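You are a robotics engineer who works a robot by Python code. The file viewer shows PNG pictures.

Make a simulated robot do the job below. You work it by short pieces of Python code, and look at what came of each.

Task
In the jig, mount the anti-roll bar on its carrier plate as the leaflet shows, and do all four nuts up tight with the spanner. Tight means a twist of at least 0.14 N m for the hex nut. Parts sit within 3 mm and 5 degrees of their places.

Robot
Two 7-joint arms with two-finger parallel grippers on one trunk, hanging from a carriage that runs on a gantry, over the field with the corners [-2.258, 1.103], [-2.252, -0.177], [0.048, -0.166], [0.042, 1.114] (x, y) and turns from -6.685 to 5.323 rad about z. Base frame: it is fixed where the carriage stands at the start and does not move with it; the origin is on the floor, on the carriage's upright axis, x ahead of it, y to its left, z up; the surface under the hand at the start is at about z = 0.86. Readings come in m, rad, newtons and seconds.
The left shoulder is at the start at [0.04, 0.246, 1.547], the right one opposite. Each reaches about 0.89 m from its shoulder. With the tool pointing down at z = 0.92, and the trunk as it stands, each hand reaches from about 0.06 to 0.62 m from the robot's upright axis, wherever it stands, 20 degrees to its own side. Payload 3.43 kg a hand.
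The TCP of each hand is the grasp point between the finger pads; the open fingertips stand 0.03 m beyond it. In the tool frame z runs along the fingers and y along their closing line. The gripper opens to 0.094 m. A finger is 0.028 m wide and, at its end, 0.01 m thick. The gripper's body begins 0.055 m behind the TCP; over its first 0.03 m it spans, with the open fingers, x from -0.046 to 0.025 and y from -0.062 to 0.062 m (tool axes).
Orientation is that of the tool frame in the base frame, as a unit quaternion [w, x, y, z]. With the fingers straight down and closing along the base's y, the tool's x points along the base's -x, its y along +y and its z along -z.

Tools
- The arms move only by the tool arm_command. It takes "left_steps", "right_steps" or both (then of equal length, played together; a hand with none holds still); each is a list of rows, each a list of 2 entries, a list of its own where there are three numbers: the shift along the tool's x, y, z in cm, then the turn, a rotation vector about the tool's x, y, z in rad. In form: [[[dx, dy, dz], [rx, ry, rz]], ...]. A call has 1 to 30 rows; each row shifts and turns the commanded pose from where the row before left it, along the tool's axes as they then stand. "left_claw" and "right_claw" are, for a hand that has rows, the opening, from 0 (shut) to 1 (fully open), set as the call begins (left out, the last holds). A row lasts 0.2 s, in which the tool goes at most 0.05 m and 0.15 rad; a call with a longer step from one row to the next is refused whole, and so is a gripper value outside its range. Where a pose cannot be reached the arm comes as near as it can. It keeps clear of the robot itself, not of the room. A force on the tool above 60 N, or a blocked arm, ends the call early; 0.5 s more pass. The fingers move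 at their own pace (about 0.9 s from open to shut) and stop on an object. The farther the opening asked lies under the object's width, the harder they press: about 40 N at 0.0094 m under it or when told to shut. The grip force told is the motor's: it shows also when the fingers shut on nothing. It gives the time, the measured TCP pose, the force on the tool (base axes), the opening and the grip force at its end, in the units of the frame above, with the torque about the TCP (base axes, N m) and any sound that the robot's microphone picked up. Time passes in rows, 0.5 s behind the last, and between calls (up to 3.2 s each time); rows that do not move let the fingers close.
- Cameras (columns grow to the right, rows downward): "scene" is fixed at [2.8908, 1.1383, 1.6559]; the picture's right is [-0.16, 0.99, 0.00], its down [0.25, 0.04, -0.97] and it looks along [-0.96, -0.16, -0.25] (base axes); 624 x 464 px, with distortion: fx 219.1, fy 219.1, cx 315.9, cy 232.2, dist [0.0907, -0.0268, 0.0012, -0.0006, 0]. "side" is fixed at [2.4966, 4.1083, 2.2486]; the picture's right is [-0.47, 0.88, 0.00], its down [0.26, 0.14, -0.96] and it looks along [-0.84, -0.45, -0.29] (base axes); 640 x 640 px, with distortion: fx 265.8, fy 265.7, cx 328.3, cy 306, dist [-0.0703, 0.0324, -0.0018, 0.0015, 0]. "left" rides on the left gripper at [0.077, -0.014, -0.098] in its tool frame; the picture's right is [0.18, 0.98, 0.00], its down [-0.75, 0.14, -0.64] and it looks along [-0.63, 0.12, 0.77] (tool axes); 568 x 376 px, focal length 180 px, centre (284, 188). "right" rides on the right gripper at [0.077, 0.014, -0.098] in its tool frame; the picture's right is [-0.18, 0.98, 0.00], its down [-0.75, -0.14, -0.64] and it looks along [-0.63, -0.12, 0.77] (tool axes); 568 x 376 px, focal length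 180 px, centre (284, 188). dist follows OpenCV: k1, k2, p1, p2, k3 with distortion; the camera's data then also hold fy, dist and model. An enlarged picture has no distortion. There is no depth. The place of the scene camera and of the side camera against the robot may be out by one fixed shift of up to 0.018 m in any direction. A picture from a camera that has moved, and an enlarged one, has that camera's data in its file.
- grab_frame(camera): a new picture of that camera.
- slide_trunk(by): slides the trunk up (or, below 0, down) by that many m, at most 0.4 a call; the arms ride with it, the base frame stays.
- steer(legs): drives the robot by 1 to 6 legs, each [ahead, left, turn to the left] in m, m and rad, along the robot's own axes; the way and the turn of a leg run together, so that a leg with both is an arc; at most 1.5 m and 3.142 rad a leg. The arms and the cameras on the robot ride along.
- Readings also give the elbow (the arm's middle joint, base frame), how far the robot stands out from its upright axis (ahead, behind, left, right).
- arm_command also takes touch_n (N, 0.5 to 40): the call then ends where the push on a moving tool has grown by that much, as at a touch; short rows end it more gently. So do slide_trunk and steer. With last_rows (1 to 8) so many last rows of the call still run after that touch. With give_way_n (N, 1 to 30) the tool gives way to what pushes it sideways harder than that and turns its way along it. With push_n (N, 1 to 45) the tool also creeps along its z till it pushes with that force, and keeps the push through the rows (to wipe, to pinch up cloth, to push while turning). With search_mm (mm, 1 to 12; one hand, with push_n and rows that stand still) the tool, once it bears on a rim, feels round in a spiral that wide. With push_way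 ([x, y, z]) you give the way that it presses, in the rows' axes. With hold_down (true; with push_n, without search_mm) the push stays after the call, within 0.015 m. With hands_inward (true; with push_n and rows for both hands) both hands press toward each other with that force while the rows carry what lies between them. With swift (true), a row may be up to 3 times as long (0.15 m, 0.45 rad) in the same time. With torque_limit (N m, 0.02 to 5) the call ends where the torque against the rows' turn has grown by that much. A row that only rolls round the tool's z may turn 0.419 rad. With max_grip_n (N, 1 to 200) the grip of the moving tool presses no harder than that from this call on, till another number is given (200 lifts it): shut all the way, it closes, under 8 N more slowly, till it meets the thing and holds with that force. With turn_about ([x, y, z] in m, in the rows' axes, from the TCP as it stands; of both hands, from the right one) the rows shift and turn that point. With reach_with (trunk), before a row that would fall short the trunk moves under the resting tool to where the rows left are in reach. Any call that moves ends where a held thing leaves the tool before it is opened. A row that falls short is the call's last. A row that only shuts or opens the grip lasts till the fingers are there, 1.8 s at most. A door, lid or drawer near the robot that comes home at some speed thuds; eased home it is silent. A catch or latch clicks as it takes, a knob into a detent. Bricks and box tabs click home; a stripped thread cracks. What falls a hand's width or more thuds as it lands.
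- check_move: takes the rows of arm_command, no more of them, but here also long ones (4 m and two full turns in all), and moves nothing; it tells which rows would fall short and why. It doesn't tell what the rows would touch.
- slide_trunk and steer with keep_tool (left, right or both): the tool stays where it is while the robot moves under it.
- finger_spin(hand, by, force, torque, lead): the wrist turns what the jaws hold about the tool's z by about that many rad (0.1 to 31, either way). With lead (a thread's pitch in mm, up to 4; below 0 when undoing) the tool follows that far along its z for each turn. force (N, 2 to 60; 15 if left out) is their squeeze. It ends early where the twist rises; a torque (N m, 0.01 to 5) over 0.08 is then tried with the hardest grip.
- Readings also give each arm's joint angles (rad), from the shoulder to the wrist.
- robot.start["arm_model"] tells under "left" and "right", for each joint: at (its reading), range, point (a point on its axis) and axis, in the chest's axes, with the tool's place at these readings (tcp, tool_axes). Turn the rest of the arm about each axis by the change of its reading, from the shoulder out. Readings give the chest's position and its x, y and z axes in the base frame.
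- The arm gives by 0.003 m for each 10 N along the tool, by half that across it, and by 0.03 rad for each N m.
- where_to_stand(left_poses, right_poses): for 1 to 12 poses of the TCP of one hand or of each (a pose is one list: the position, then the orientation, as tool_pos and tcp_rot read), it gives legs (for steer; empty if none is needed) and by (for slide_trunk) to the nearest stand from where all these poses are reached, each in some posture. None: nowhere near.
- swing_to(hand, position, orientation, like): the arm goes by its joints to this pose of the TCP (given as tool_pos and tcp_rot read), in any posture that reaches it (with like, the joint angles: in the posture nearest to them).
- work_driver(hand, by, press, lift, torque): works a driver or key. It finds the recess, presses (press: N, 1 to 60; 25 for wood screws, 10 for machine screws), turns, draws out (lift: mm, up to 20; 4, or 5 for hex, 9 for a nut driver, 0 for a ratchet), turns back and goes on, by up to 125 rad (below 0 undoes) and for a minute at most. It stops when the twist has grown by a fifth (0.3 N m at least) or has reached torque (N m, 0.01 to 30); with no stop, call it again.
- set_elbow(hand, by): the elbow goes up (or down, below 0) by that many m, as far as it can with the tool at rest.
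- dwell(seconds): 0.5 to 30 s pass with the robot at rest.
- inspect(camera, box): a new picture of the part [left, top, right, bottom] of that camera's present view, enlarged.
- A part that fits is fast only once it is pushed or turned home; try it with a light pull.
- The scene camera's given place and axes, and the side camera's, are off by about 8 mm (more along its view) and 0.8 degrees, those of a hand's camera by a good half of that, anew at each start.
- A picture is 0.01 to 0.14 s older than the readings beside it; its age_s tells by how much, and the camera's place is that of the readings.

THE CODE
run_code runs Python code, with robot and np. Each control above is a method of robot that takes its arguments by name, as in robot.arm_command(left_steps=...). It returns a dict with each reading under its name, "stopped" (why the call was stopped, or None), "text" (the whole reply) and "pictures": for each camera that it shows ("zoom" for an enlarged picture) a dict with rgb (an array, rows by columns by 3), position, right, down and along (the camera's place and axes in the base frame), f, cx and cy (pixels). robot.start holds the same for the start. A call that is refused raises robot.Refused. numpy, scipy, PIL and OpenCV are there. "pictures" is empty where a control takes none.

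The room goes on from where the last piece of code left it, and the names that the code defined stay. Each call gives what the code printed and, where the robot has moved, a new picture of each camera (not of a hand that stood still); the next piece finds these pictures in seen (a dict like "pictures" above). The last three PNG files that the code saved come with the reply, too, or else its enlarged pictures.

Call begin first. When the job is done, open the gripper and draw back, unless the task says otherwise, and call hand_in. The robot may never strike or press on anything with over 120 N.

Request:
begin()

```text
The code runs in /workdir/runs/start0.
time: 0.0
left_tool_pos: [0.5018, -0.063, 1.1327]
left_tcp_rot: [0.0, 0.0, 1.0, 0.0]
left_ft_force: [0.7, -0.3, 0.4]
left_moment: [-0.03, -0.02, 0.03]
left_opening: 0.0939
left_grip_force: 0.1
left_joint angles: [0.508, -0.262, -0.698, 1.227, 0.6, -1.819, 0.141]
left_elbow: [0.2172, 0.1418, 1.2769]
right_tool_pos: [0.2669, -0.3798, 1.1638]
right_tcp_rot: [0.0, -0.001, 1.0, 0.0]
right_ft_force: [0.2, 0.1, -0.2]
right_moment: [0.0, -0.02, -0.02]
right_opening: 0.0939
right_grip_force: 0.1
right_joint angles: [-0.801, 1.826, 0.195, 2.332, -0.981, -0.272, 2.379]
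right_elbow: [0.1293, -0.5733, 1.5907]
trunk travel left (down, up): [-0.7, 0.081]
robot x, y, heading: [0.0007, 0.0016, -0.003]
stands out: [0.548, 0.094, 0.316, 0.653]
chest position: [0.0001, -0.0003, 1.5473]
chest axes: [[1.0, 0.0, 0.0], [0.0, 1.0, 0.0], [0.0, 0.0, 1.0]]
at 0 s; pictures: scene, right, left, side
```

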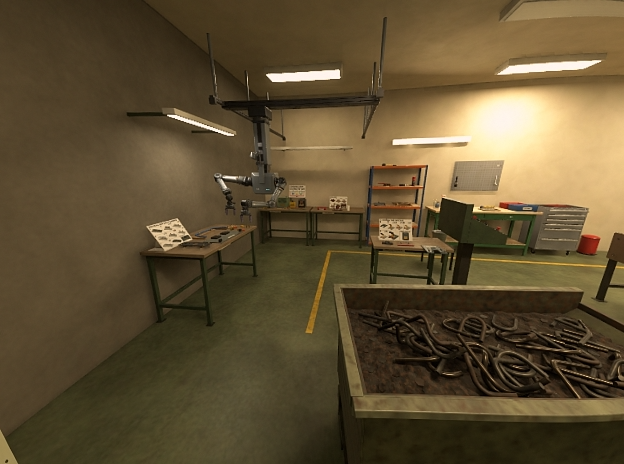

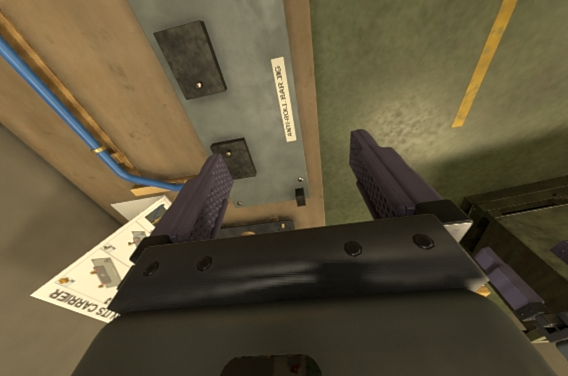

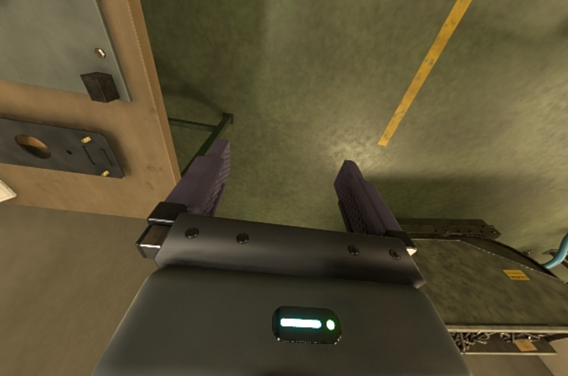

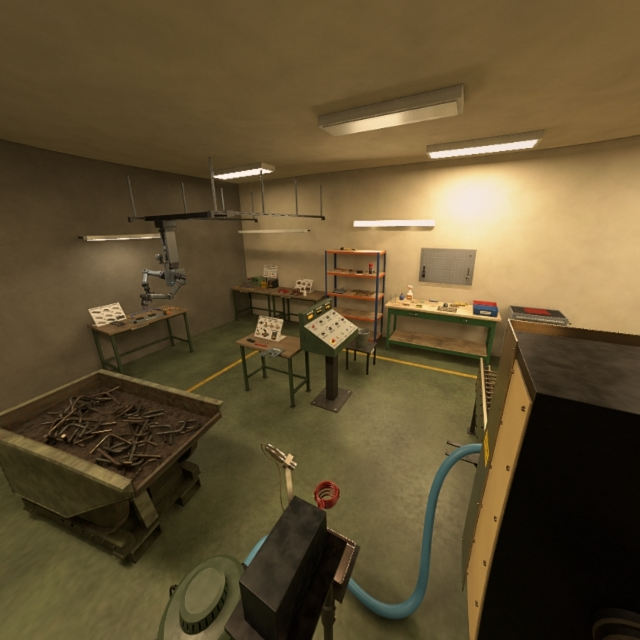

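```python
from PIL import Image
import json,time
def save(p,name):
    Image.fromarray(np.asarray(p['rgb']).astype(np.uint8)).save(name)
print(robot.start.keys())
print(robot.start['arm_model'])
r=robot.inspect(camera='scene',box=[135,170,295,290]); print(r['text']); save(r['pictures']['zoom'],'a.png')
r=robot.inspect(camera='side',box=[80,250,200,370]); save(r['pictures']['zoom'],'b.png')
r=robot.inspect(camera='scene',box=[360,200,460,280]); save(r['pictures']['zoom'],'c.png')
print({k:v for k,v in r['pictures']['zoom'].items() if k!='rgb'}, r['pictures']['zoom']['rgb'].shape)
```

```text
dict_keys(['stopped', 'text', 'time', 'left_tool_pos', 'left_tcp_rot', 'left_ft_force', 'left_moment', 'left_opening', 'left_grip_force', 'left_joint angles', 'left_elbow', 'right_tool_pos', 'right_tcp_rot', 'right_ft_force', 'right_moment', 'right_opening', 'right_grip_force', 'right_joint angles', 'right_elbow', 'trunk travel left (down, up)', 'robot x, y, heading', 'stands out', 'chest position', 'chest axes', 'pictures', 'arm_model'])
{'left': {'at': [0.50754, -0.26232, -0.69813, 1.22644, 0.60092, -1.81881, 0.14067], 'range': [[-1.15192, 2.96706], [-0.40143, 2.56563], [-2.56563, 2.56563], [0.03491, 2.51327], [-1.46608, 1.46608], [-2.00713, 2.00713], [-3.00197, 3.00197]], 'point': [[0.04, 0.1732, 0.0], [0.04, 0.2462, 0.0], [0.0877, 0.2198, -0.0858], [0.2174, 0.1389, -0.2698], [0.4266, -0.0523, -0.2428], [0.5017, -0.063, -0.2236], [0.5017, -0.063, -0.2786]], 'axis': [[0.0, -1.0, 0.0], [0.874, 0.0, 0.486], [-0.4693, 0.2593, 0.8441], [-0.6583, -0.7398, -0.1388], [-0.2431, 0.0344, 0.9694], [-0.1403, -0.9901, 0.0], [-0.0001, 0.0, 1.0]], 'slides': [False, False, False, False, False, False, False], 'tcp': [0.5017, -0.063, -0.4136], 'tool_axes': [[-1.0, 0.0, -0.0001], [0.0, 1.0, 0.0], [0.0001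, 0.0, -1.0]]}, 'right': {'at': [-0.80093, 1.82561, 0.19548, 2.33263, -0.98105, -0.27227, 2.37819], 'range': [[-1.15192, 2.96706], [-0.40143, 2.56563], [-2.56563, 2.56563], [0.03491, 2.51327], [-1.46608, 1.46608], [-2.00713, 2.00713], [-3.00197, 3.00197]], 'point': [[0.04, -0.1732, 0.0], [0.04, -0.2462, 0.0], [0.0584, -0.3445, 0.0179], [0.1269, -0.5725, 0.0415], [0.2808, -0.3943, -0.1186], [0.2656, -0.3797, -0.1939], [0.2656, -0.3798, -0.2489]], 'axis': [[0.0, -1.0, 0.0], [-0.6961, 0.0, 0.718], [0.181, -0.9677, 0.1754], [0.5463, 0.2472, 0.8003], [0.6954, -0.6664, -0.2688], [0.6918, 0.7221, -0.0003], [-0.0002, -0.0003, -1.0]], 'slides': [False, False, False, False, False, False, False], 'tcp': [0.2656, -0.3798, -0.3839], 'tool_axes': [[-1.0, 0.0006, 0.0002], [0.0006, 1.0, -0.0003], [-0.0002, -0.0003, -1.0]]}}
3.85 times; it has an f, cx and cy of its own
{'position': array([2.8908, 1.1383, 1.6559]), 'right': array([-0.1604,  0.9871,  0.    ]), 'down': array([ 0.2461,  0.04  , -0.9684]), 'along': array([-0.9559, -0.1553, -0.2493]), 'f': 1263.8, 'cx': -217.1, 'cy': 184.7, 'age_s': 0.012} (458, 624, 3)
at 0 s; pictures: a.png, b.png, c.png
```

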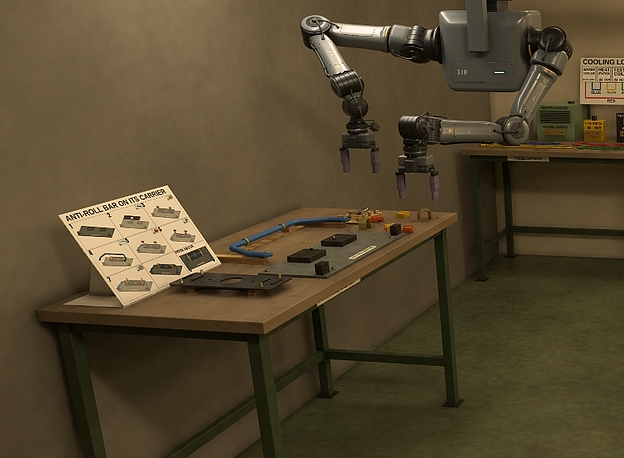

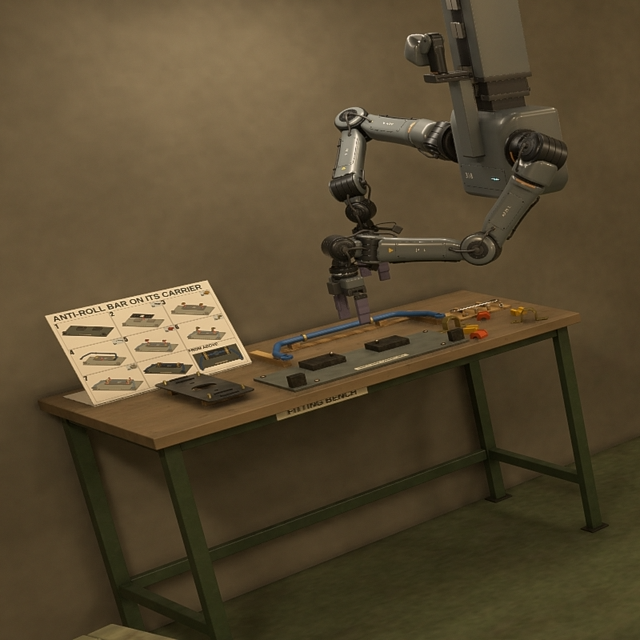

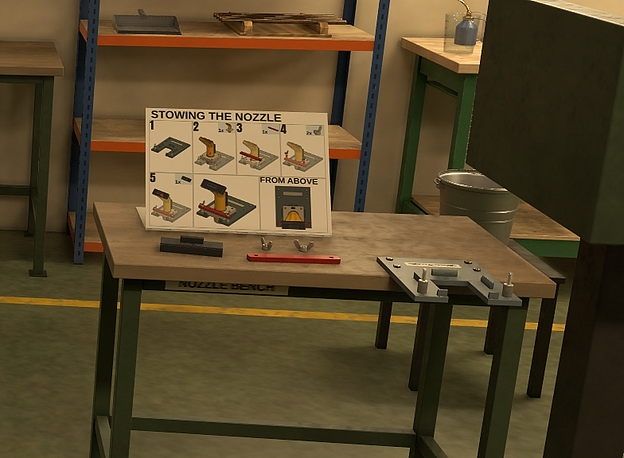

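```python
r=robot.inspect(camera='scene',box=[142,212,196,254]); print(r['text']); save(r['pictures']['zoom'],'a.png')
r=robot.inspect(camera='side',box=[86,298,130,330]); save(r['pictures']['zoom'],'b.png')
r=robot.inspect(camera='side',box=[105,295,195,340]); save(r['pictures']['zoom'],'c.png')
for k,v in robot.start['pictures'].items(): print(k,{a:b for a,b in v.items() if a!='rgb'})
```

```text
11.19 times; it has an f, cx and cy of its own
scene {'position': array([2.8908, 1.1383, 1.6559]), 'right': array([-0.1604,  0.9871,  0.    ]), 'down': array([ 0.2461,  0.04  , -0.9684]), 'along': array([-0.9559, -0.1553, -0.2493]), 'f': 219.1, 'cx': 315.9, 'cy': 232.2, 'fy': 219.1, 'dist': array([ 0.0907, -0.0268,  0.0012, -0.0006,  0.    ]), 'model': 'radial', 'age_s': 0.012}
right {'position': array([ 0.1895, -0.3662,  1.261 ]), 'right': array([1.859e-01, 9.826e-01, 1.000e-04]), 'down': array([ 0.753 , -0.1425,  0.6424]), 'along': array([ 0.6312, -0.1193, -0.7664]), 'f': 180.3, 'cx': 284.0, 'cy': 188.0, 'age_s': 0.026}
left {'position': array([ 0.4254, -0.0781,  1.2334]), 'right': array([-0.1838,  0.983 ,  0.0015]), 'down': array([0.7541, 0.14  , 0.6417]), 'along': array([ 0.6306,  0.1191, -0.7669]), 'f': 180.3, 'cx': 284.0, 'cy': 188.0, 'age_s': 0.042}
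side {'position': array([2.4966, 4.1083, 2.2486]), 'right': array([-0.4711,  0.8821,  0.    ]), 'down': array([ 0.2554,  0.1364, -0.9572]), 'along': array([-0.8443, -0.4509, -0.2895]), 'f': 265.8, 'cx': 328.3, 'cy': 306.0, 'fy': 265.7, 'dist': array([-0.0703,  0.0324, -0.0018,  0.0015,  0.    ]), 'model': 'radial', 'age_s': 0.037}
at 0 s; pictures: a.png, b.png, c.png
```

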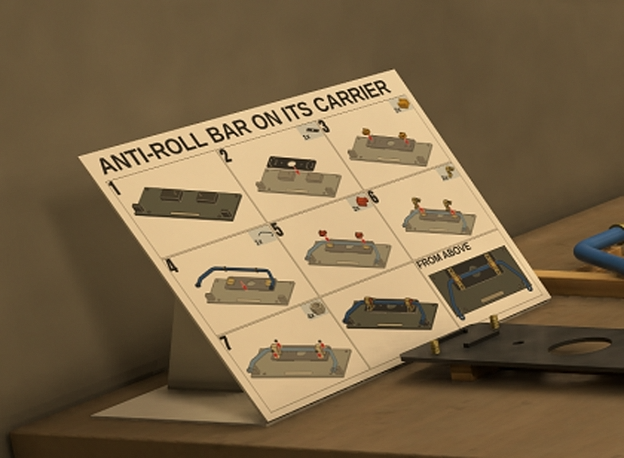

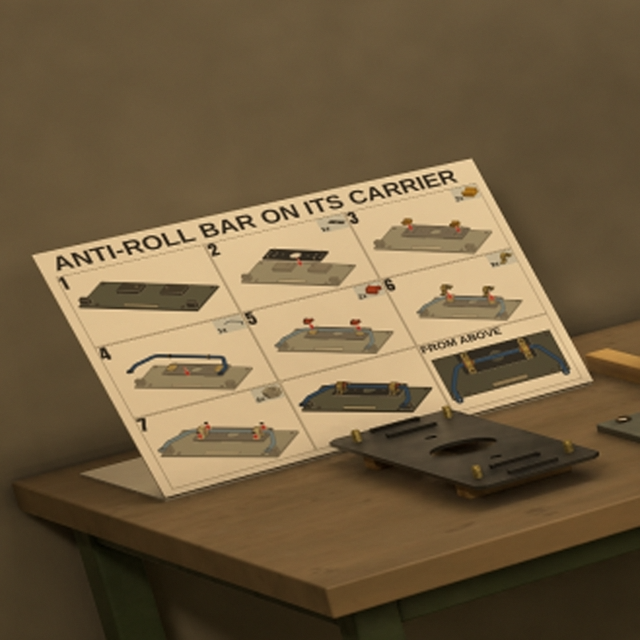

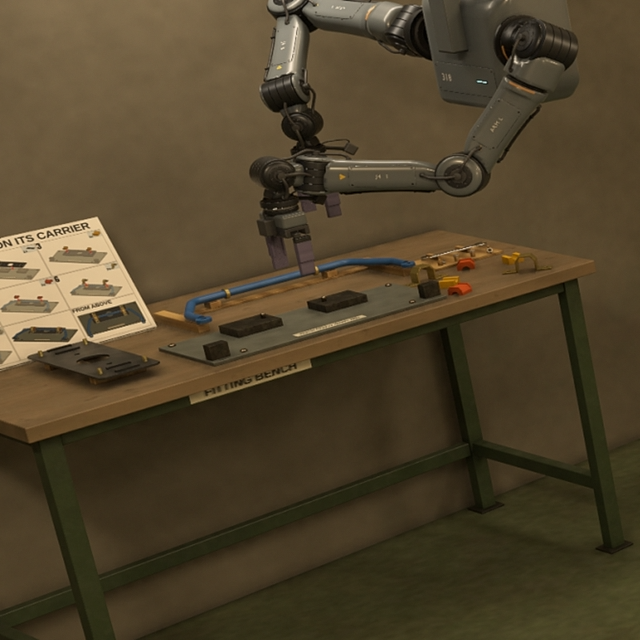

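```python
import cv2
from scipy.spatial.transform import Rotation as Rot
np.set_printoptions(precision=4,suppress=True,linewidth=160)
def ray(p,u,v):
    if 'dist' in p and p['dist'] is not None and np.any(p['dist']):
        K=np.array([[p['f'],0,p['cx']],[0,p.get('fy',p['f']),p['cy']],[0,0,1]])
        x,y=cv2.undistortPoints(np.array([[[u,v]]],float),K,np.array(p['dist']))[0,0]
    else:
        x=(u-p['cx'])/p['f'];y=(v-p['cy'])/p['f']
    d=np.array(p['along'])+x*np.array(p['right'])+y*np.array(p['down'])
    return np.array(p['position']),d/np.linalg.norm(d)
def onz(p,u,v,z):
    o,d=ray(p,u,v); return o+d*(z-o[2])/d[2]
def proj(p,X):
    d=np.array(X)-p['position']; z=d@p['along']
    return np.stack([p['cx']+p['f']*(d@p['right'])/z,p['cy']+p['f']*(d@p['down'])/z],-1)
def tri(*obs):
    A=np.zeros((3,3));b=np.zeros(3);R=[]
    for p,u,v in obs:
        o,d=ray(p,u,v);M=np.eye(3)-np.outer(d,d);A+=M;b+=M@o;R.append((o,M))
    X=np.linalg.solve(A,b)
    return X,np.array([np.linalg.norm(M@(X-o)) for o,M in R])
sc=robot.inspect(camera='scene',box=[135,170,295,290])['pictures']['zoom']
sd=robot.inspect(camera='side',box=[80,250,200,370])['pictures']['zoom']
for n,a,b in [('front near corner',(264,322),(156,440)),('front far',(457,213),(580,313)),('back near',(37,311),(39,399)),('leaf top L',(58,215),(45,316)),('leaf top R',(168,184),(208,280)),('leaf bot L',(126,307),(93,405)),('leaf bot R',(221,264),(251,365)),('stop near',(322,263),(297,375)),('stop far',(396,225),(455,330))]:
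    print(n,tri((sc,*a),(sd,*b)))
```

```text
front near corner (array([ 0.9647, -0.3126,  0.8315]), array([0.0402, 0.0402]))
front far (array([-0.3344, -0.3347,  0.8401]), array([0.0414, 0.0414]))
back near (array([ 0.9792, -1.0001,  0.8311]), array([0.0386, 0.0386]))
leaf top L (array([ 0.9462, -0.9034,  1.1015]), array([0.0405, 0.0405]))
leaf top R (array([ 0.5255, -0.9158,  1.1059]), array([0.0428, 0.0428]))
leaf bot L (array([ 0.9379, -0.7538,  0.8428]), array([0.0382, 0.0382]))
leaf bot R (array([ 0.5176, -0.7757,  0.8391]), array([0.0455, 0.0455]))
stop near (array([ 0.5639, -0.3849,  0.8806]), array([0.0387, 0.0387]))
stop far (array([ 0.0792, -0.387 ,  0.8863]), array([0.0404, 0.0404]))
at 0 s; pictures: 008_zoom.png, 009_zoom.png
```

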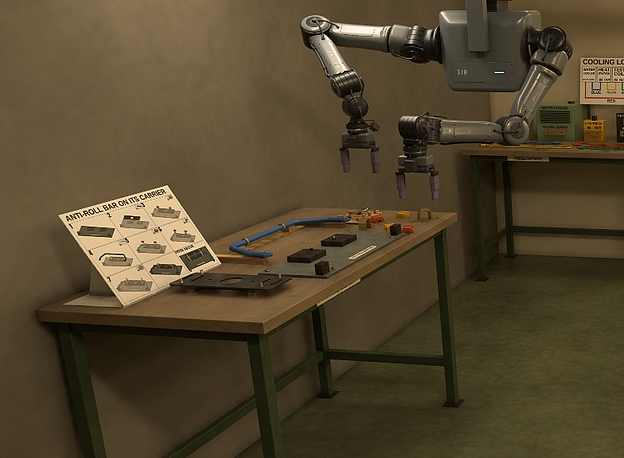

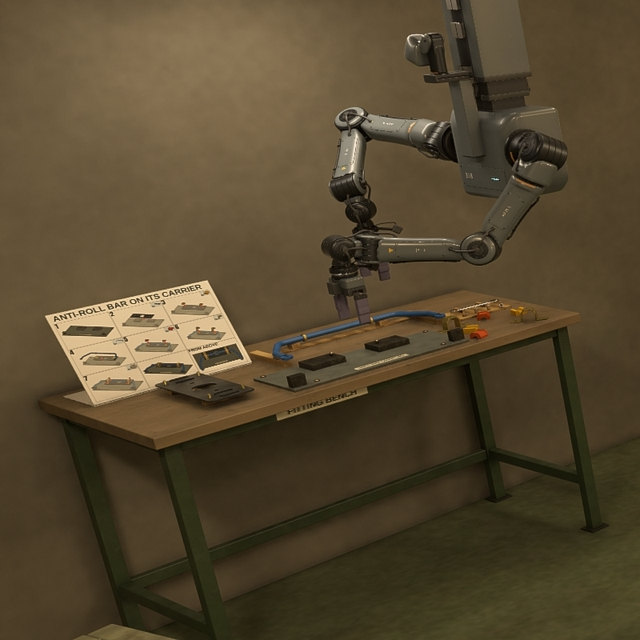

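```python
L=robot.start['pictures']['left'];R=robot.start['pictures']['right']
for n,p,u,v,z in [('plate stud1',L,87,139,.89),('plate stud2',L,105,173,.89),('plate hole',L,33,146,.88),('bench edge',L,140,0,.86),('bench corner',L,183,222,.86),('stop',L,97,80,.89),('jig corner',L,131,100,.865),
 ('pin1',R,199,85,.89),('pin2',R,229,154,.89),('stop',R,300,193,.89),('collar',R,98,151,.89),('bar',R,0,45,.89),('edge',R,308,0,.86),('edge',R,325,210,.86),('label',R,284,100,.865)]:
    print(n,onz(p,u,v,z))
r=robot.inspect(camera='left',box=[0,20,220,230]); save(r['pictures']['zoom'],'a.png')
r=robot.inspect(camera='right',box=[0,0,340,240]); save(r['pictures']['zoom'],'b.png')
```

```text
plate stud1 [ 0.6536 -0.4397  0.89  ]
plate stud2 [ 0.7389 -0.441   0.89  ]
plate hole [ 0.6989 -0.5714  0.88  ]
bench edge [ 0.4231 -0.2891  0.86  ]
bench corner [ 0.931 -0.312  0.86 ]
stop [ 0.5355 -0.3713  0.89  ]
jig corner [ 0.568 -0.345  0.865]
pin1 [ 0.2266 -0.5302  0.89  ]
pin2 [ 0.3703 -0.5301  0.89  ]
stop [ 0.5209 -0.3841  0.89  ]
collar [ 0.3072 -0.822   0.89  ]
bar [ 0.1142 -0.818   0.89  ]
edge [ 0.1534 -0.3215  0.86  ]
edge [ 0.6356 -0.3156  0.86  ]
label [ 0.2862 -0.3844  0.865 ]
at 0 s; pictures: a.png, b.png
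```

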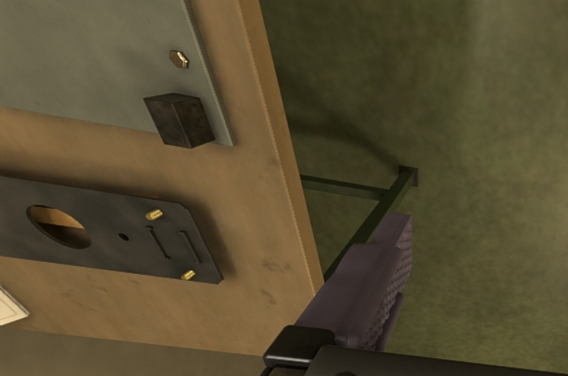

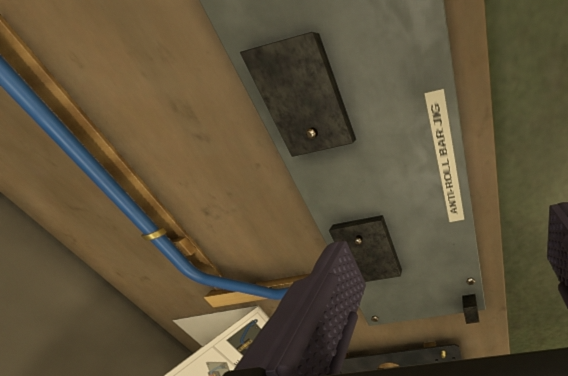

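```python
S={}
def upd(r):
    for k,v in r.items():
        if k not in('pictures','text'): S[k]=v
    return r
upd(robot.start)
def q2R(q): return Rot.from_quat([q[1],q[2],q[3],q[0]]).as_matrix()
def R2q(R):
    q=Rot.from_matrix(R).as_quat(); return [float(q[3]),float(q[0]),float(q[1]),float(q[2])]
def pose(h): return np.array(S[h+'_tool_pos'],float),q2R(S[h+'_tcp_rot'])
def Rz(a): return Rot.from_rotvec([0,0,a]).as_matrix()
def Rx(a): return Rot.from_rotvec([a,0,0]).as_matrix()
def Ry(a): return Rot.from_rotvec([0,a,0]).as_matrix()
D0=np.array([[-1,0,0],[0,1,0],[0,0,-1.]])
def Rd(yaw_deg,tilt_deg=0):
    # yaw: direction in which the hand camera looks (base heading); tilt>0: fingers lean toward that direction
    return Rz(np.radians(yaw_deg))@Ry(-np.radians(tilt_deg))@D0
def st(h=None):
    for hh in (['left','right'] if h is None else [h]):
        p,R=pose(hh)
        print(hh,'p',p,'yaw %.2f'%np.degrees(np.arctan2(-R[0,1],R[1,1])),'z',R[:,2],'F',S[hh+'_ft_force'],'M',S[hh+'_moment'],'open',S[hh+'_opening'],'grip',S[hh+'_grip_force'])
    print('  t',S['time'],'stopped',S['stopped'])
r=upd(robot.steer(legs=[[0,0,-1.568],[0.14,0.03,0]])); print(r['text'])
```

```text
time: 5.3
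left_tool_pos: [-0.0143, -0.6424, 1.1329]
left_tcp_rot: [0.0, 0.697, 0.717, -0.001]
left_ft_force: [1.1, 0.3, 0.4]
left_moment: [-0.02, 0.0, 0.01]
left_opening: 0.0939
left_grip_force: 0.1
left_joint angles: [0.508, -0.262, -0.698, 1.227, 0.6, -1.819, 0.141]
left_elbow: [0.1799, -0.3524, 1.2755]
right_tool_pos: [-0.3376, -0.4159, 1.1636]
right_tcp_rot: [0.001, 0.697, 0.717, 0.0]
right_ft_force: [0.2, -0.2, -0.6]
right_moment: [0.02, 0.0, 0.01]
right_opening: 0.0939
right_grip_force: 0.0
right_joint angles: [-0.801, 1.826, 0.195, 2.332, -0.981, -0.272, 2.379]
right_elbow: [-0.5353, -0.2817, 1.5883]
trunk travel left (down, up): [-0.7, 0.081]
robot x, y, heading: [0.0358, -0.1396, -1.54]
stands out: [0.548, 0.094, 0.316, 0.653]
chest position: [0.034, -0.139, 1.5471]
chest axes: [[0.0282, -0.9996, 0.0001], [0.9996, 0.0282, 0.0], [0.0, 0.0001, 1.0]]
at 5 s; pictures: scene, right, left, side
```

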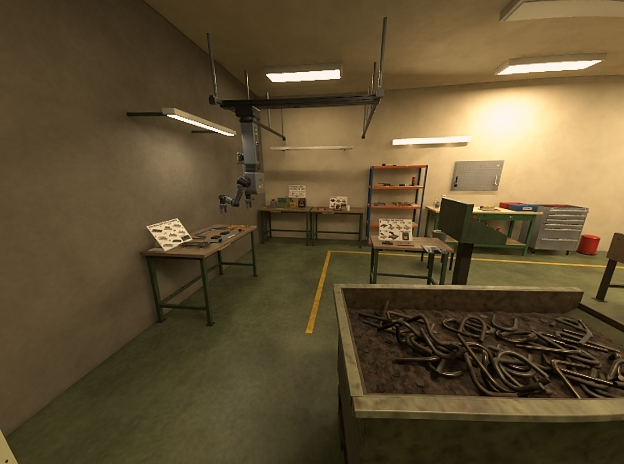

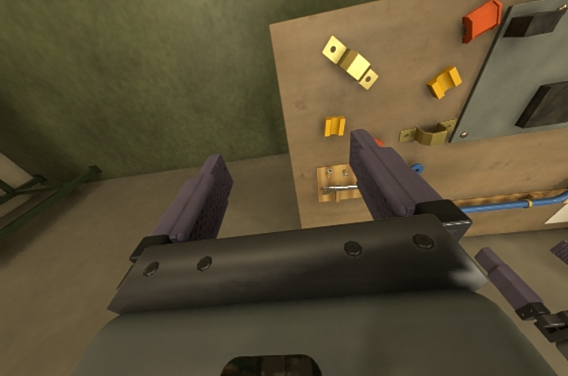

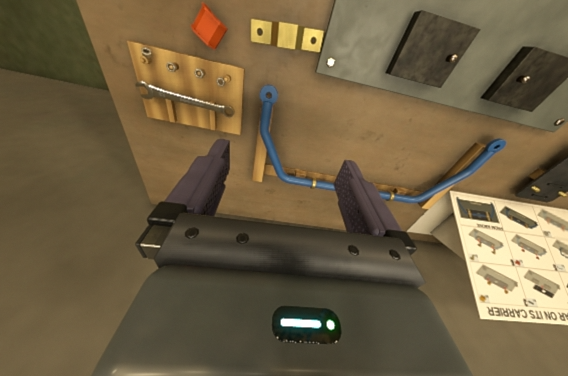

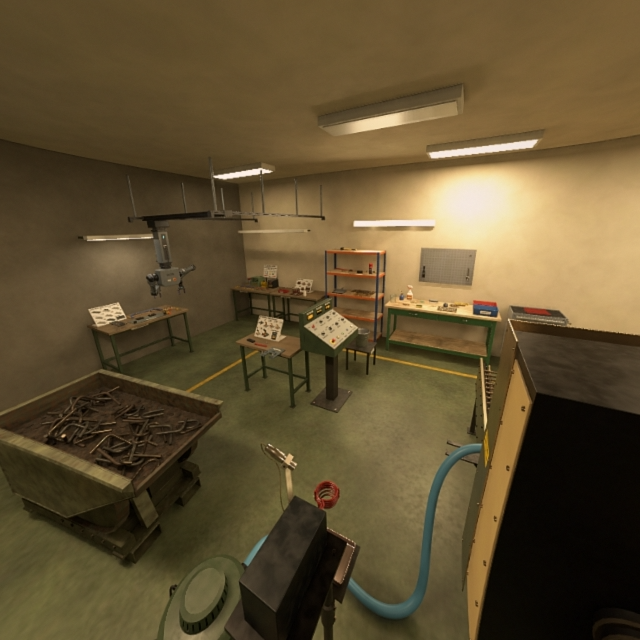

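```python
def rows_to(p0,R0,wps,step=0.04,rstep=0.13,nmin=1):
    rows=[];p=np.array(p0,float);R=R0.copy()
    for (p1,R1) in wps:
        p1=np.array(p1,float)
        if R1 is None: R1=R
        rv=Rot.from_matrix(R.T@R1).as_rotvec()
        n=max(nmin,int(np.ceil(np.linalg.norm(p1-p)/step-1e-9)),int(np.ceil(np.linalg.norm(rv)/rstep-1e-9)))
        dp=(p1-p)/n;dR=Rot.from_rotvec(rv/n).as_matrix()
        for i in range(n):
            rows.append([[float(x) for x in (R.T@dp)*100],[float(x) for x in rv/n]])
            R=R@dR;p=p+dp
    return rows
Z=[[0,0,0],[0,0,0]]
def cmd(h,rows,claw=None,**kw):
    a={h+'_steps':rows}
    if claw is not None: a[h+'_claw']=float(claw)
    r=upd(robot.arm_command(**a,**kw))
    if r['stopped']: print('STOPPED:',r['stopped'])
    return r
def path(h,wps,claw=None,step=0.04,rstep=0.13,**kw):
    p,R=pose(h);rows=rows_to(p,R,wps,step,rstep)
    while rows:
        r=cmd(h,rows[:30],claw,**kw);rows=rows[30:]
        if r['stopped']: break
    return r
def move(h,p,R=None,claw=None,**kw): return path(h,[(p,R)],claw,**kw)
def err(h,p,R):
    p0,R0=pose(h); return np.array(p)-p0, Rot.from_matrix(R@R0.T).as_rotvec()
def chk(h,wps):
    p,R=pose(h);rows=rows_to(p,R,wps,0.08,0.3)
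    r=robot.check_move(**{h+'_steps':rows}); return r['text']
def grab(c):
    return robot.grab_frame(camera=c)['pictures'][c]
def zoom(c,box,name=None,flip=False):
    p=robot.inspect(camera=c,box=[int(b) for b in box])['pictures']['zoom']
    if name:
        im=Image.fromarray(np.asarray(p['rgb']).astype(np.uint8))
        if flip: im=im.rotate(180)
        im.save(name)
    return p
print(chk('left',[([0.3,-0.55,1.18],Rd(-90)),([0.66,-0.60,1.13],Rd(-85,45))]))
```

```text
left hand would fall short: row 1, 2, 3, 4, 5, 6, 7, 8, 9, 10 (row 1: the arm would meet the robot's body; short by 0.041 m and 0.0 rad; another posture of the arm reaches the last pose; with reach_with the robot looks for a place from which the rows are in reach)
at 5 s; pictures: scene, side
```

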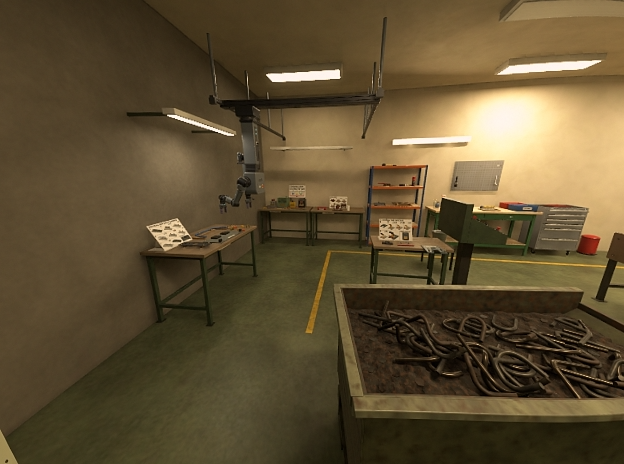

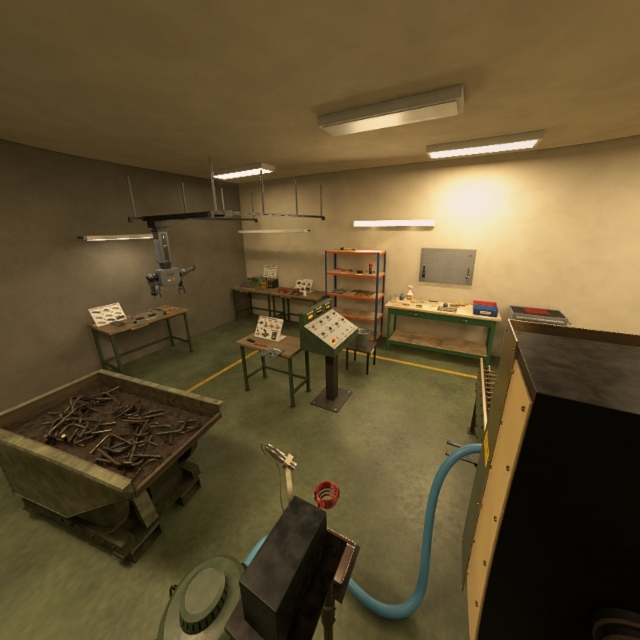

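```python
from scipy.optimize import least_squares
AM=robot.start['arm_model']
def fk(h,q,chest=None):
    m=AM[h];T=np.eye(4);pts=[]
    for i in range(7):
        a=np.array(m['axis'][i]);a=a/np.linalg.norm(a);pt=np.array(m['point'][i])
        pts.append(T[:3,:3]@pt+T[:3,3])
        Ri=Rot.from_rotvec(a*(q[i]-m['at'][i])).as_matrix();Ti=np.eye(4);Ti[:3,:3]=Ri;Ti[:3,3]=pt-Ri@pt
        T=T@Ti
    p=T[:3,:3]@np.array(m['tcp'])+T[:3,3];R=T[:3,:3]@np.array(m['tool_axes']).T
    if chest is None: chest=(np.array(S['chest position']),np.array(S['chest axes']).T)
    c,C=chest
    return c+C@p,C@R,[c+C@x for x in pts]
for h in['left','right']:
    p,R,pts=fk(h,S[h+'_joint angles']);print(p,pose(h)[0],pts[3],S[h+'_elbow']);print(R-pose(h)[1])
def ik(h,p,R,q0,chest=None,w=0.02):
    rg=np.array(AM[h]['range']);mid=rg.mean(1);hw=(rg[:,1]-rg[:,0])/2
    def f(q,w):
        p1,R1,_=fk(h,q,chest)
        return np.r_[(p1-p)*10,Rot.from_matrix(R1@R.T).as_rotvec()*2,w*((q-mid)/hw)**3]
    s=least_squares(f,np.clip(q0,rg[:,0]+.02,rg[:,1]-.02),bounds=(rg[:,0]+.01,rg[:,1]-.01),args=(w,),max_nfev=60)
    return s.x,np.linalg.norm(f(s.x,0)),np.min(np.minimum(s.x-rg[:,0],rg[:,1]-s.x))
def iks(h,p,R,n=12,chest=None):
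    rg=np.array(AM[h]['range']);out=[];rs=np.random.RandomState(0)
    for i in range(n):
        q,e,m=ik(h,np.array(p),R,rg[:,0]+rs.rand(7)*(rg[:,1]-rg[:,0]),chest)
        if e<0.02 and not any(np.abs(q-o[0]).max()<0.3 for o in out): out.append((q,e,m,fk(h,q,chest)[2][3]))
    return sorted(out,key=lambda o:-o[2])
for tgt in [([0.3,-0.55,1.15],Rd(-90)),([0.66,-0.60,1.13],Rd(-85,45)),([0.3,-0.5,0.92],Rd(-90))]:
    print(tgt[0])
    for o in iks('left',*tgt): print('  ',o[0],round(o[2],2),o[3])
```

```text
[-0.0147 -0.6426  1.1339] [-0.0143 -0.6424  1.1329] [ 0.1791 -0.3526  1.2774] [0.1799, -0.3524, 1.2755]
[[ 0.0005  0.      0.0015]
 [ 0.     -0.0005  0.0006]
 [ 0.0005  0.0015 -0.    ]]
[-0.3384 -0.4152  1.1631] [-0.3376 -0.4159  1.1636] [-0.5347 -0.2821  1.5887] [-0.5353, -0.2817, 1.5883]
[[ 0.0018  0.     -0.0022]
 [ 0.     -0.0018  0.002 ]
 [ 0.0021 -0.0022 -0.    ]]
[0.3, -0.55, 1.15]
[0.66, -0.6, 1.13]
   [ 0.1536  1.4835 -0.8291  1.5276 -0.1063 -0.0692  1.5561] 0.99 [ 0.6174 -0.1915  1.4984]
   [-0.2617  0.9117  0.313   1.4757 -0.6974 -0.2739  0.949 ] 0.77 [ 0.5542 -0.1413  1.3463]
   [ 0.5442  0.0492  1.4259  1.4275 -0.9556 -1.2774 -0.4347] 0.45 [ 0.3337 -0.3489  1.2612]
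   [ 1.6417  0.4861  2.4107  1.4216  0.9846 -0.5636  2.7534] 0.15 [ 0.4661 -0.4577  1.5444]
[0.3, -0.5, 0.92]
   [-0.0644  0.2191 -0.0613  1.459  -0.8524 -1.2846  0.8805] 0.61 [ 0.3532 -0.1798  1.2146]
   [ 0.4191  0.687  -1.0252  1.4207 -1.0332 -0.7152  1.8205] 0.43 [ 0.479  -0.2948  1.2989]
at 5 s; pictures: none, as the robot has not moved
```

```python
q,e,m=ik('left',np.array([0.3,-0.50,1.15]),Rd(-90),np.array([-0.06,0.6,-0.3,1.8,-0.85,-1.0,1.0]));print(q,e,m,fk('left',q)[2][3])
def swing(h,p,R,like=None):
    kw={} if like is None else {'like':[float(x) for x in like]}
    r=upd(robot.swing_to(hand=h,position=[float(x) for x in p],orientation=R2q(R),**kw))
    if r['stopped']: print('STOPPED',r['stopped'])
    return r
if e<0.05:
    r=swing('left',[0.3,-0.50,1.15],Rd(-90),q);print(r['text'])
```

```text
[ 1.5186  0.9238 -1.967   2.089  -1.1991 -0.2395  2.6686] 0.0003090729903311073 0.2669306438929635 [ 0.5405 -0.3911  1.5232]
time: 8.7
left_tool_pos: [0.301, -0.4998, 1.1497]
left_tcp_rot: [0.0, 0.708, 0.706, -0.001]
left_ft_force: [-0.2, -0.5, 0.6]
left_moment: [0.01, 0.0, 0.02]
left_opening: 0.0939
left_grip_force: 0.0
left_joint angles: [1.503, 0.93, -1.946, 2.093, -1.21, -0.248, 2.663]
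left_elbow: [0.5416, -0.3885, 1.52]
right_tool_pos: [-0.3375, -0.4164, 1.1635]
right_tcp_rot: [0.001, 0.697, 0.717, 0.0]
right_ft_force: [-0.2, -0.7, -0.7]
right_moment: [0.01, 0.01, 0.0]
right_opening: 0.0939
right_grip_force: 0.1
right_joint angles: [-0.799, 1.826, 0.195, 2.332, -0.981, -0.272, 2.379]
right_elbow: [-0.5316, -0.2827, 1.5862]
trunk travel left (down, up): [-0.7, 0.081]
robot x, y, heading: [0.036, -0.1401, -1.54]
stands out: [0.445, 0.094, 0.576, 0.653]
chest position: [0.0342, -0.1394, 1.5469]
chest axes: [[0.0282, -0.9996, 0.0], [0.9996, 0.0282, 0.0], [0.0, 0.0, 1.0]]
at 9 s; pictures: scene, left, side
```

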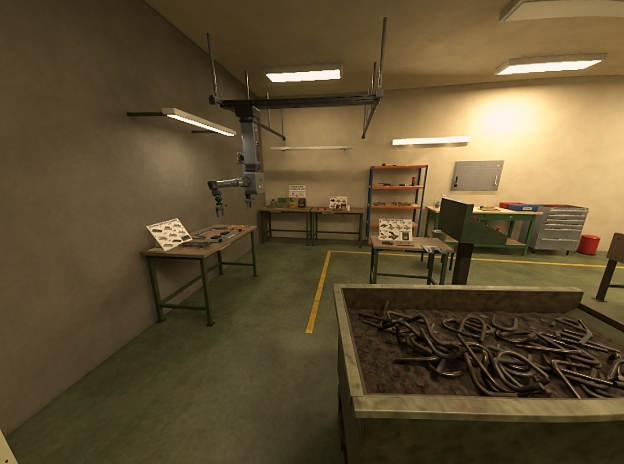

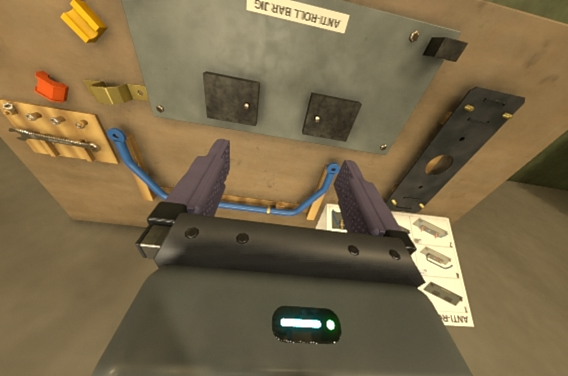

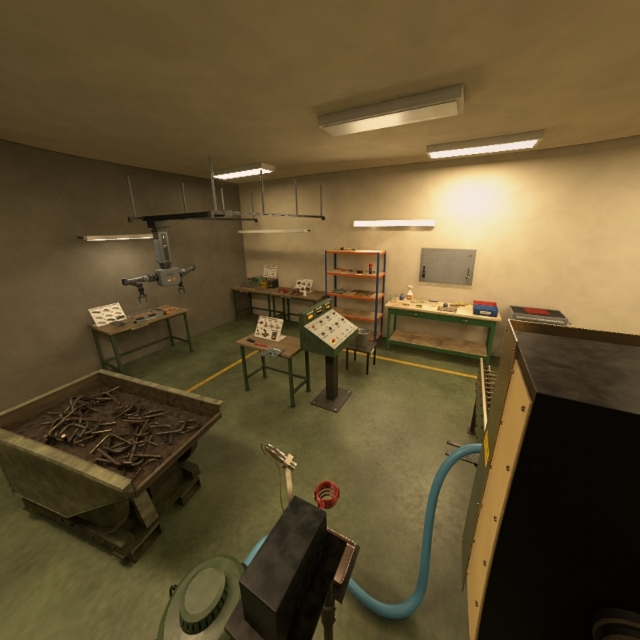

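```python
V={}
V['l1']=grab('left')
print(chk('left',[([0.68,-0.68,1.12],Rd(-92,55))]))
r=move('left',[0.68,-0.68,1.12],Rd(-92,55));st('left');print(S['left_joint angles'])
V['l2']=grab('left')
```

```text
every row is in reach
left p [ 0.6828 -0.6794  1.1193] yaw -91.74 z [-0.0249 -0.8178 -0.5749] F [0.0, 0.2, -0.2] M [0.01, 0.0, -0.04] open 0.0939 grip 0.0
  t 11.3 stopped None
[1.155, 1.255, -2.065, 1.136, 0.283, 0.157, 1.721]
at 11 s; pictures: scene, left, side
```

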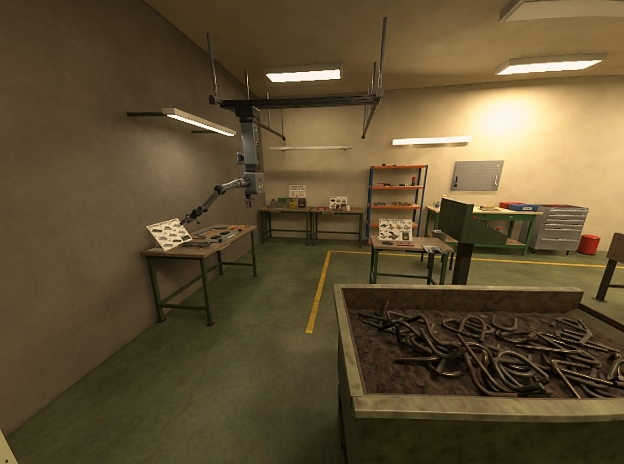

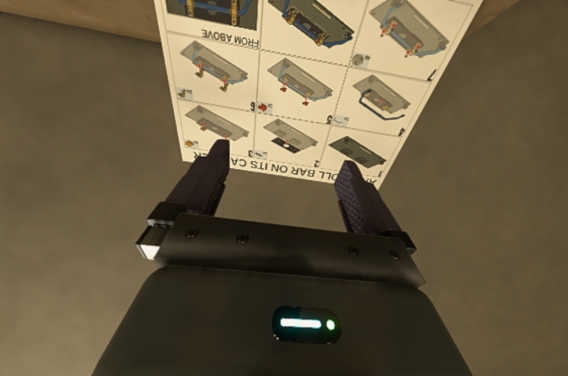

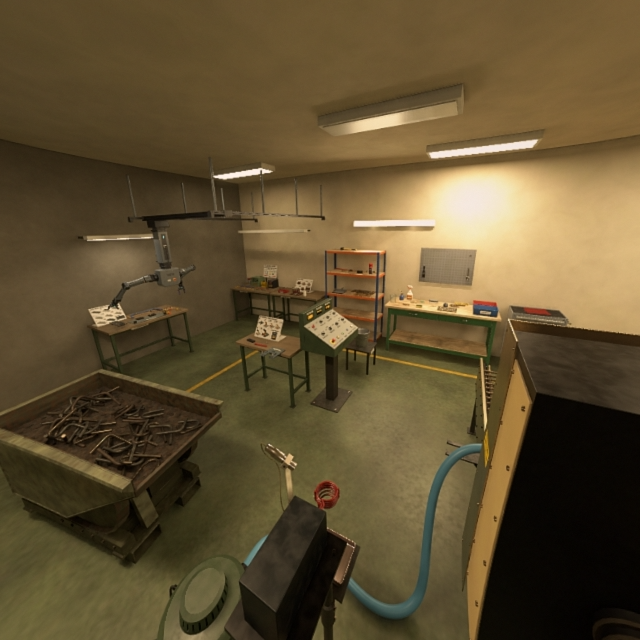

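```python
r=move('left',[0.68,-0.71,1.10],Rd(-95,42));st('left')
V['l3']=grab('left')
Image.fromarray(V['l3']['rgb']).rotate(180).resize((1136,752),Image.LANCZOS).save('a.png')
```

```text
left p [ 0.6779 -0.7077  1.1002] yaw -95.18 z [-0.0596 -0.6704 -0.7396] F [-0.3, 0.6, 0.4] M [-0.01, -0.01, 0.01] open 0.0939 grip 0.0
  t 12.3 stopped None
at 12 s; pictures: scene, left, side, a.png
```

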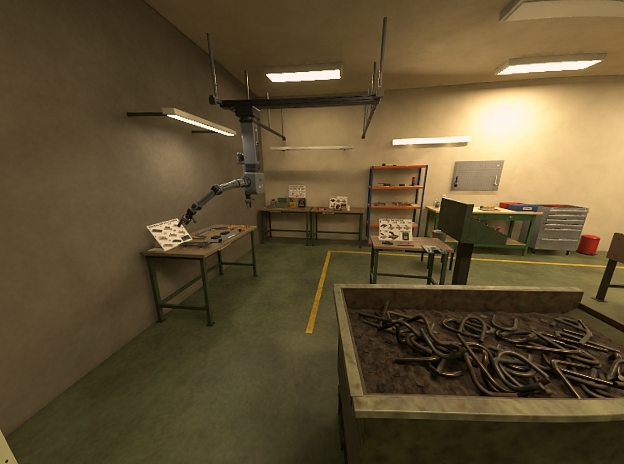

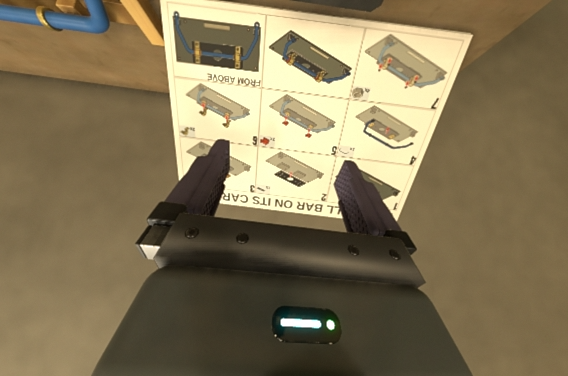

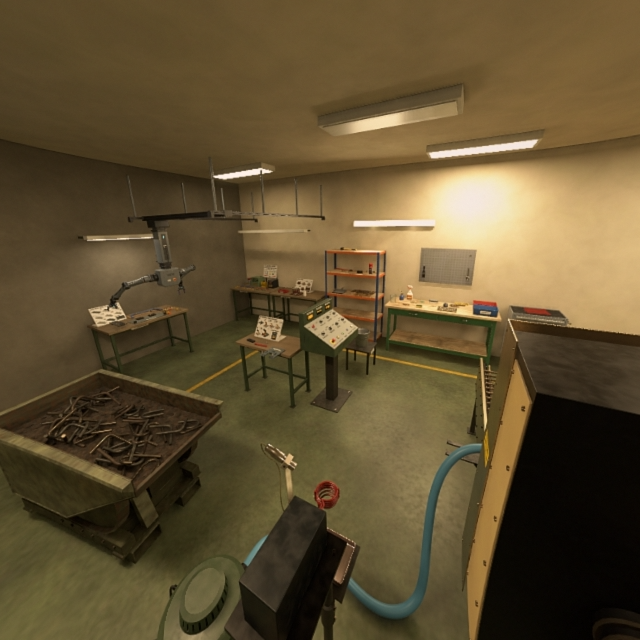

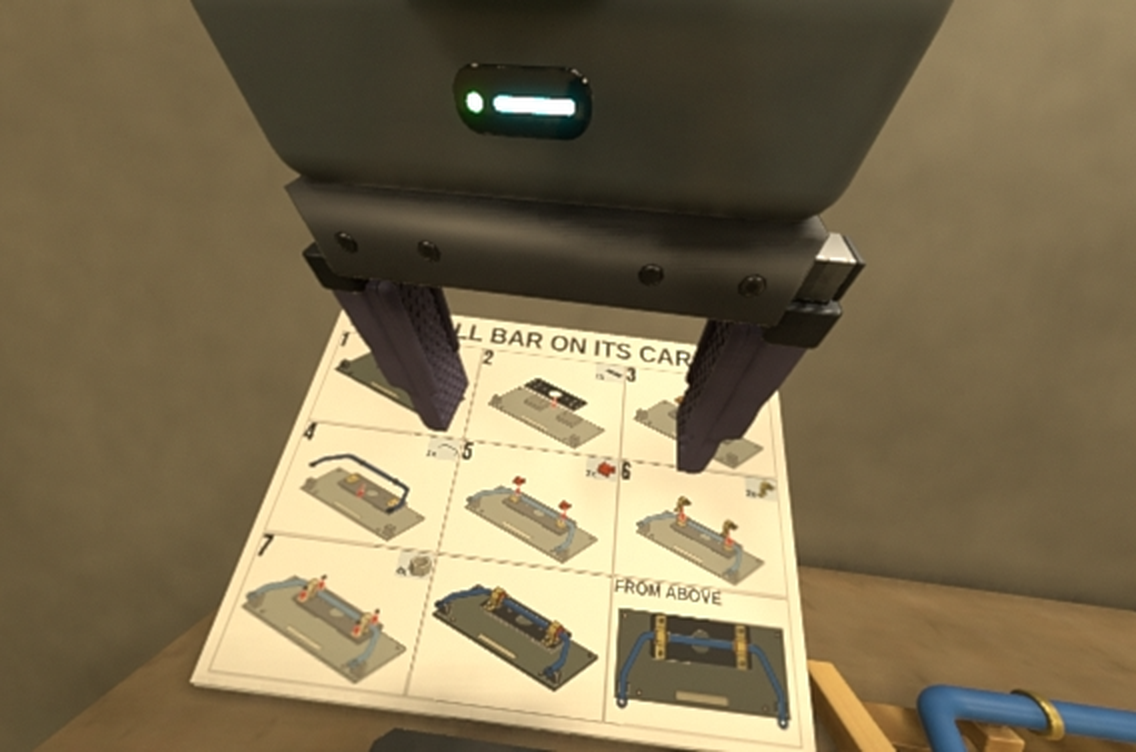

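```python
def zbig(c,box,name,flip=True,k=2):
    p=zoom(c,box)
    im=Image.fromarray(np.asarray(p['rgb']).astype(np.uint8))
    if flip: im=im.rotate(180)
    im.resize((im.width*k,im.height*k),Image.BICUBIC).save(name)
    return p
zbig('left',[160,2,280,90],'a.png');zbig('left',[255,20,365,100],'b.png');zbig('left',[245,140,345,205],'c.png')
```

```text
at 12 s; pictures: a.png, b.png, c.png
```

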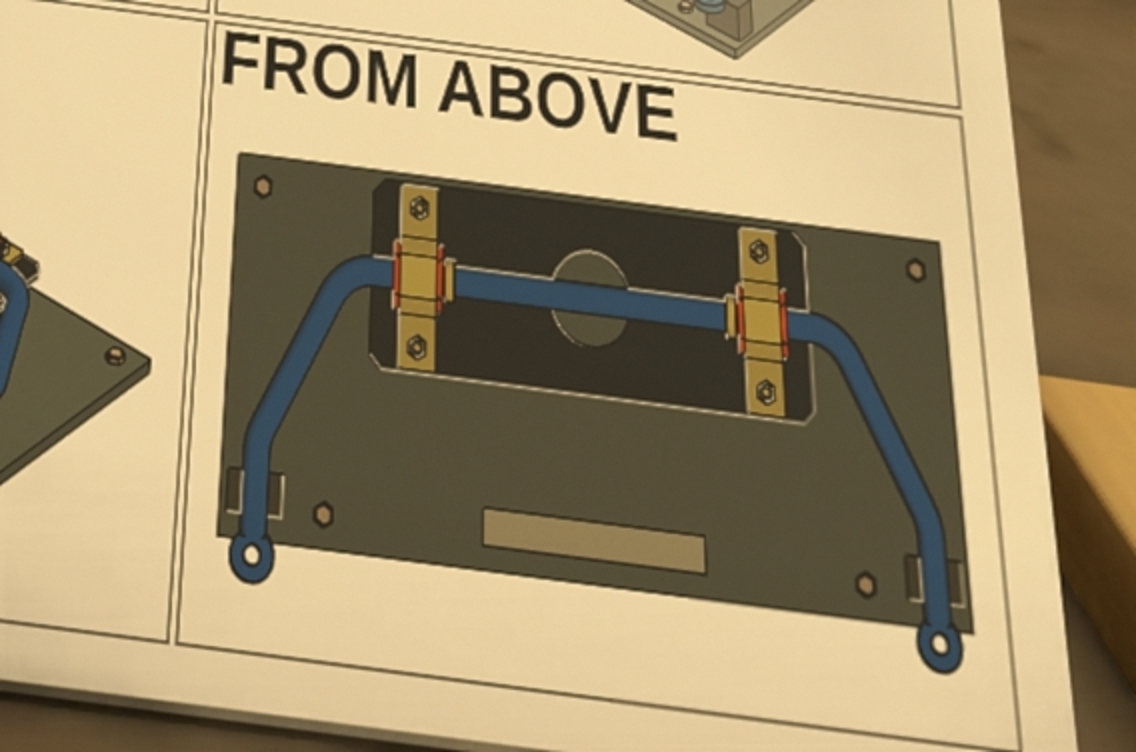

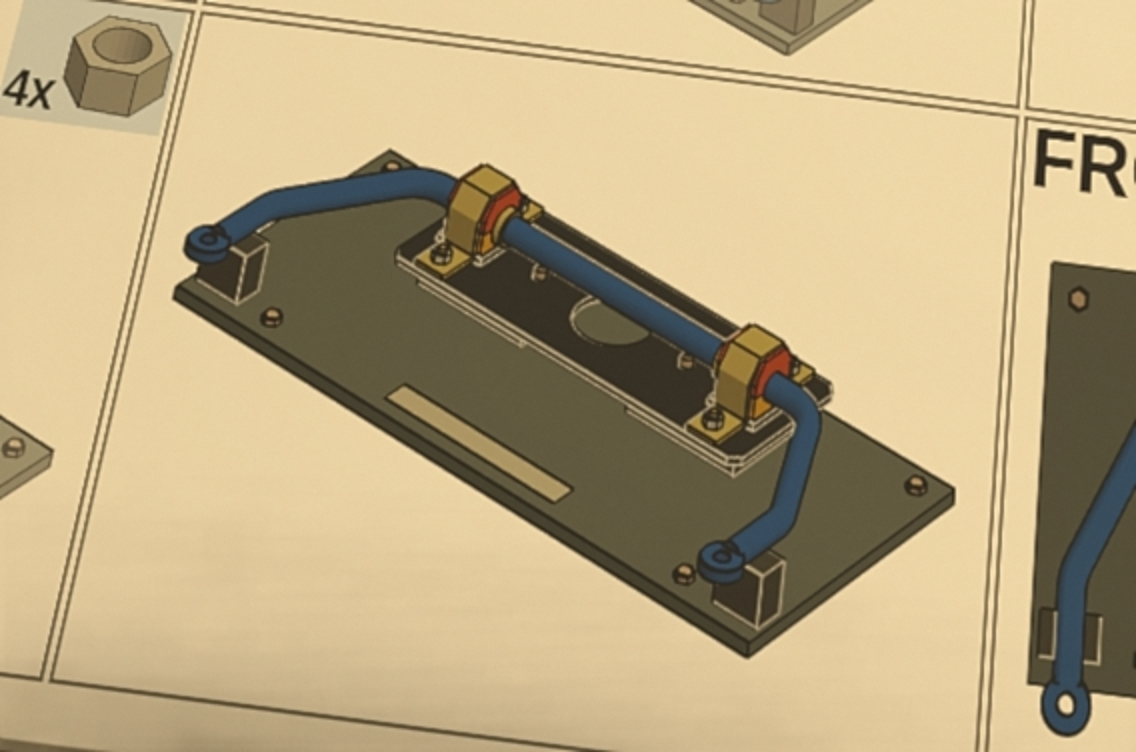

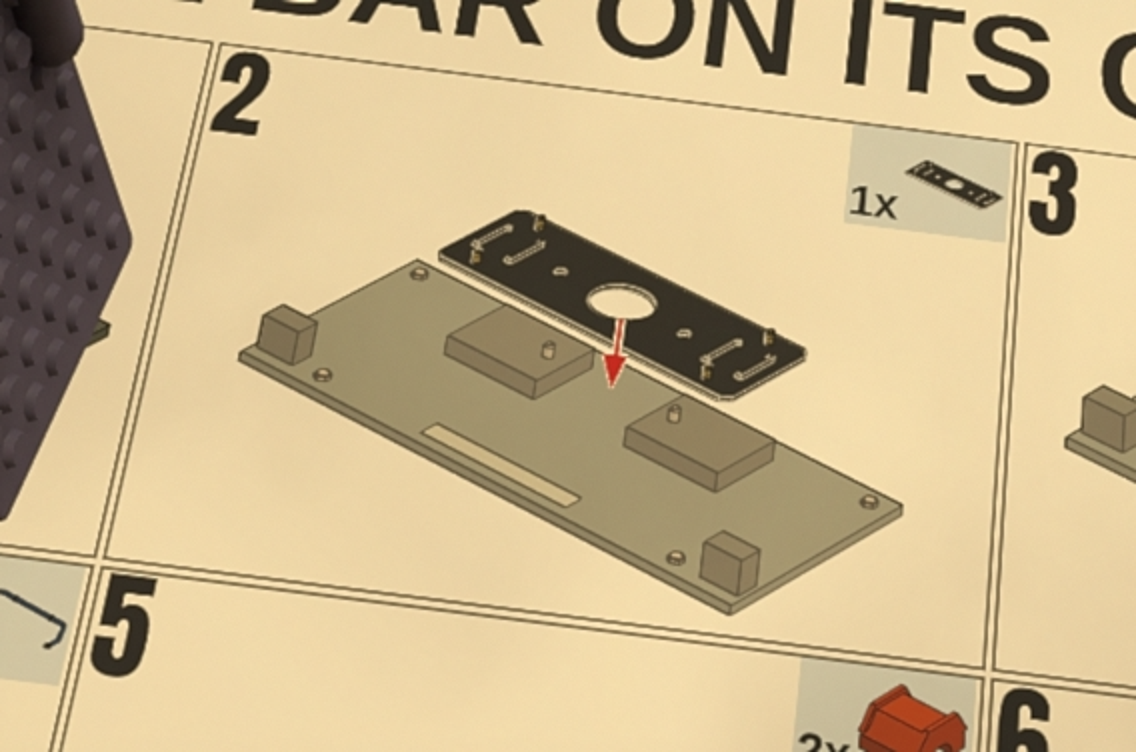

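```python
zbig('left',[335,95,440,168],'a.png');zbig('left',[170,75,345,155],'b.png');zbig('left',[345,20,465,110],'c.png')
```

```text
at 12 s; pictures: a.png, b.png, c.png
```

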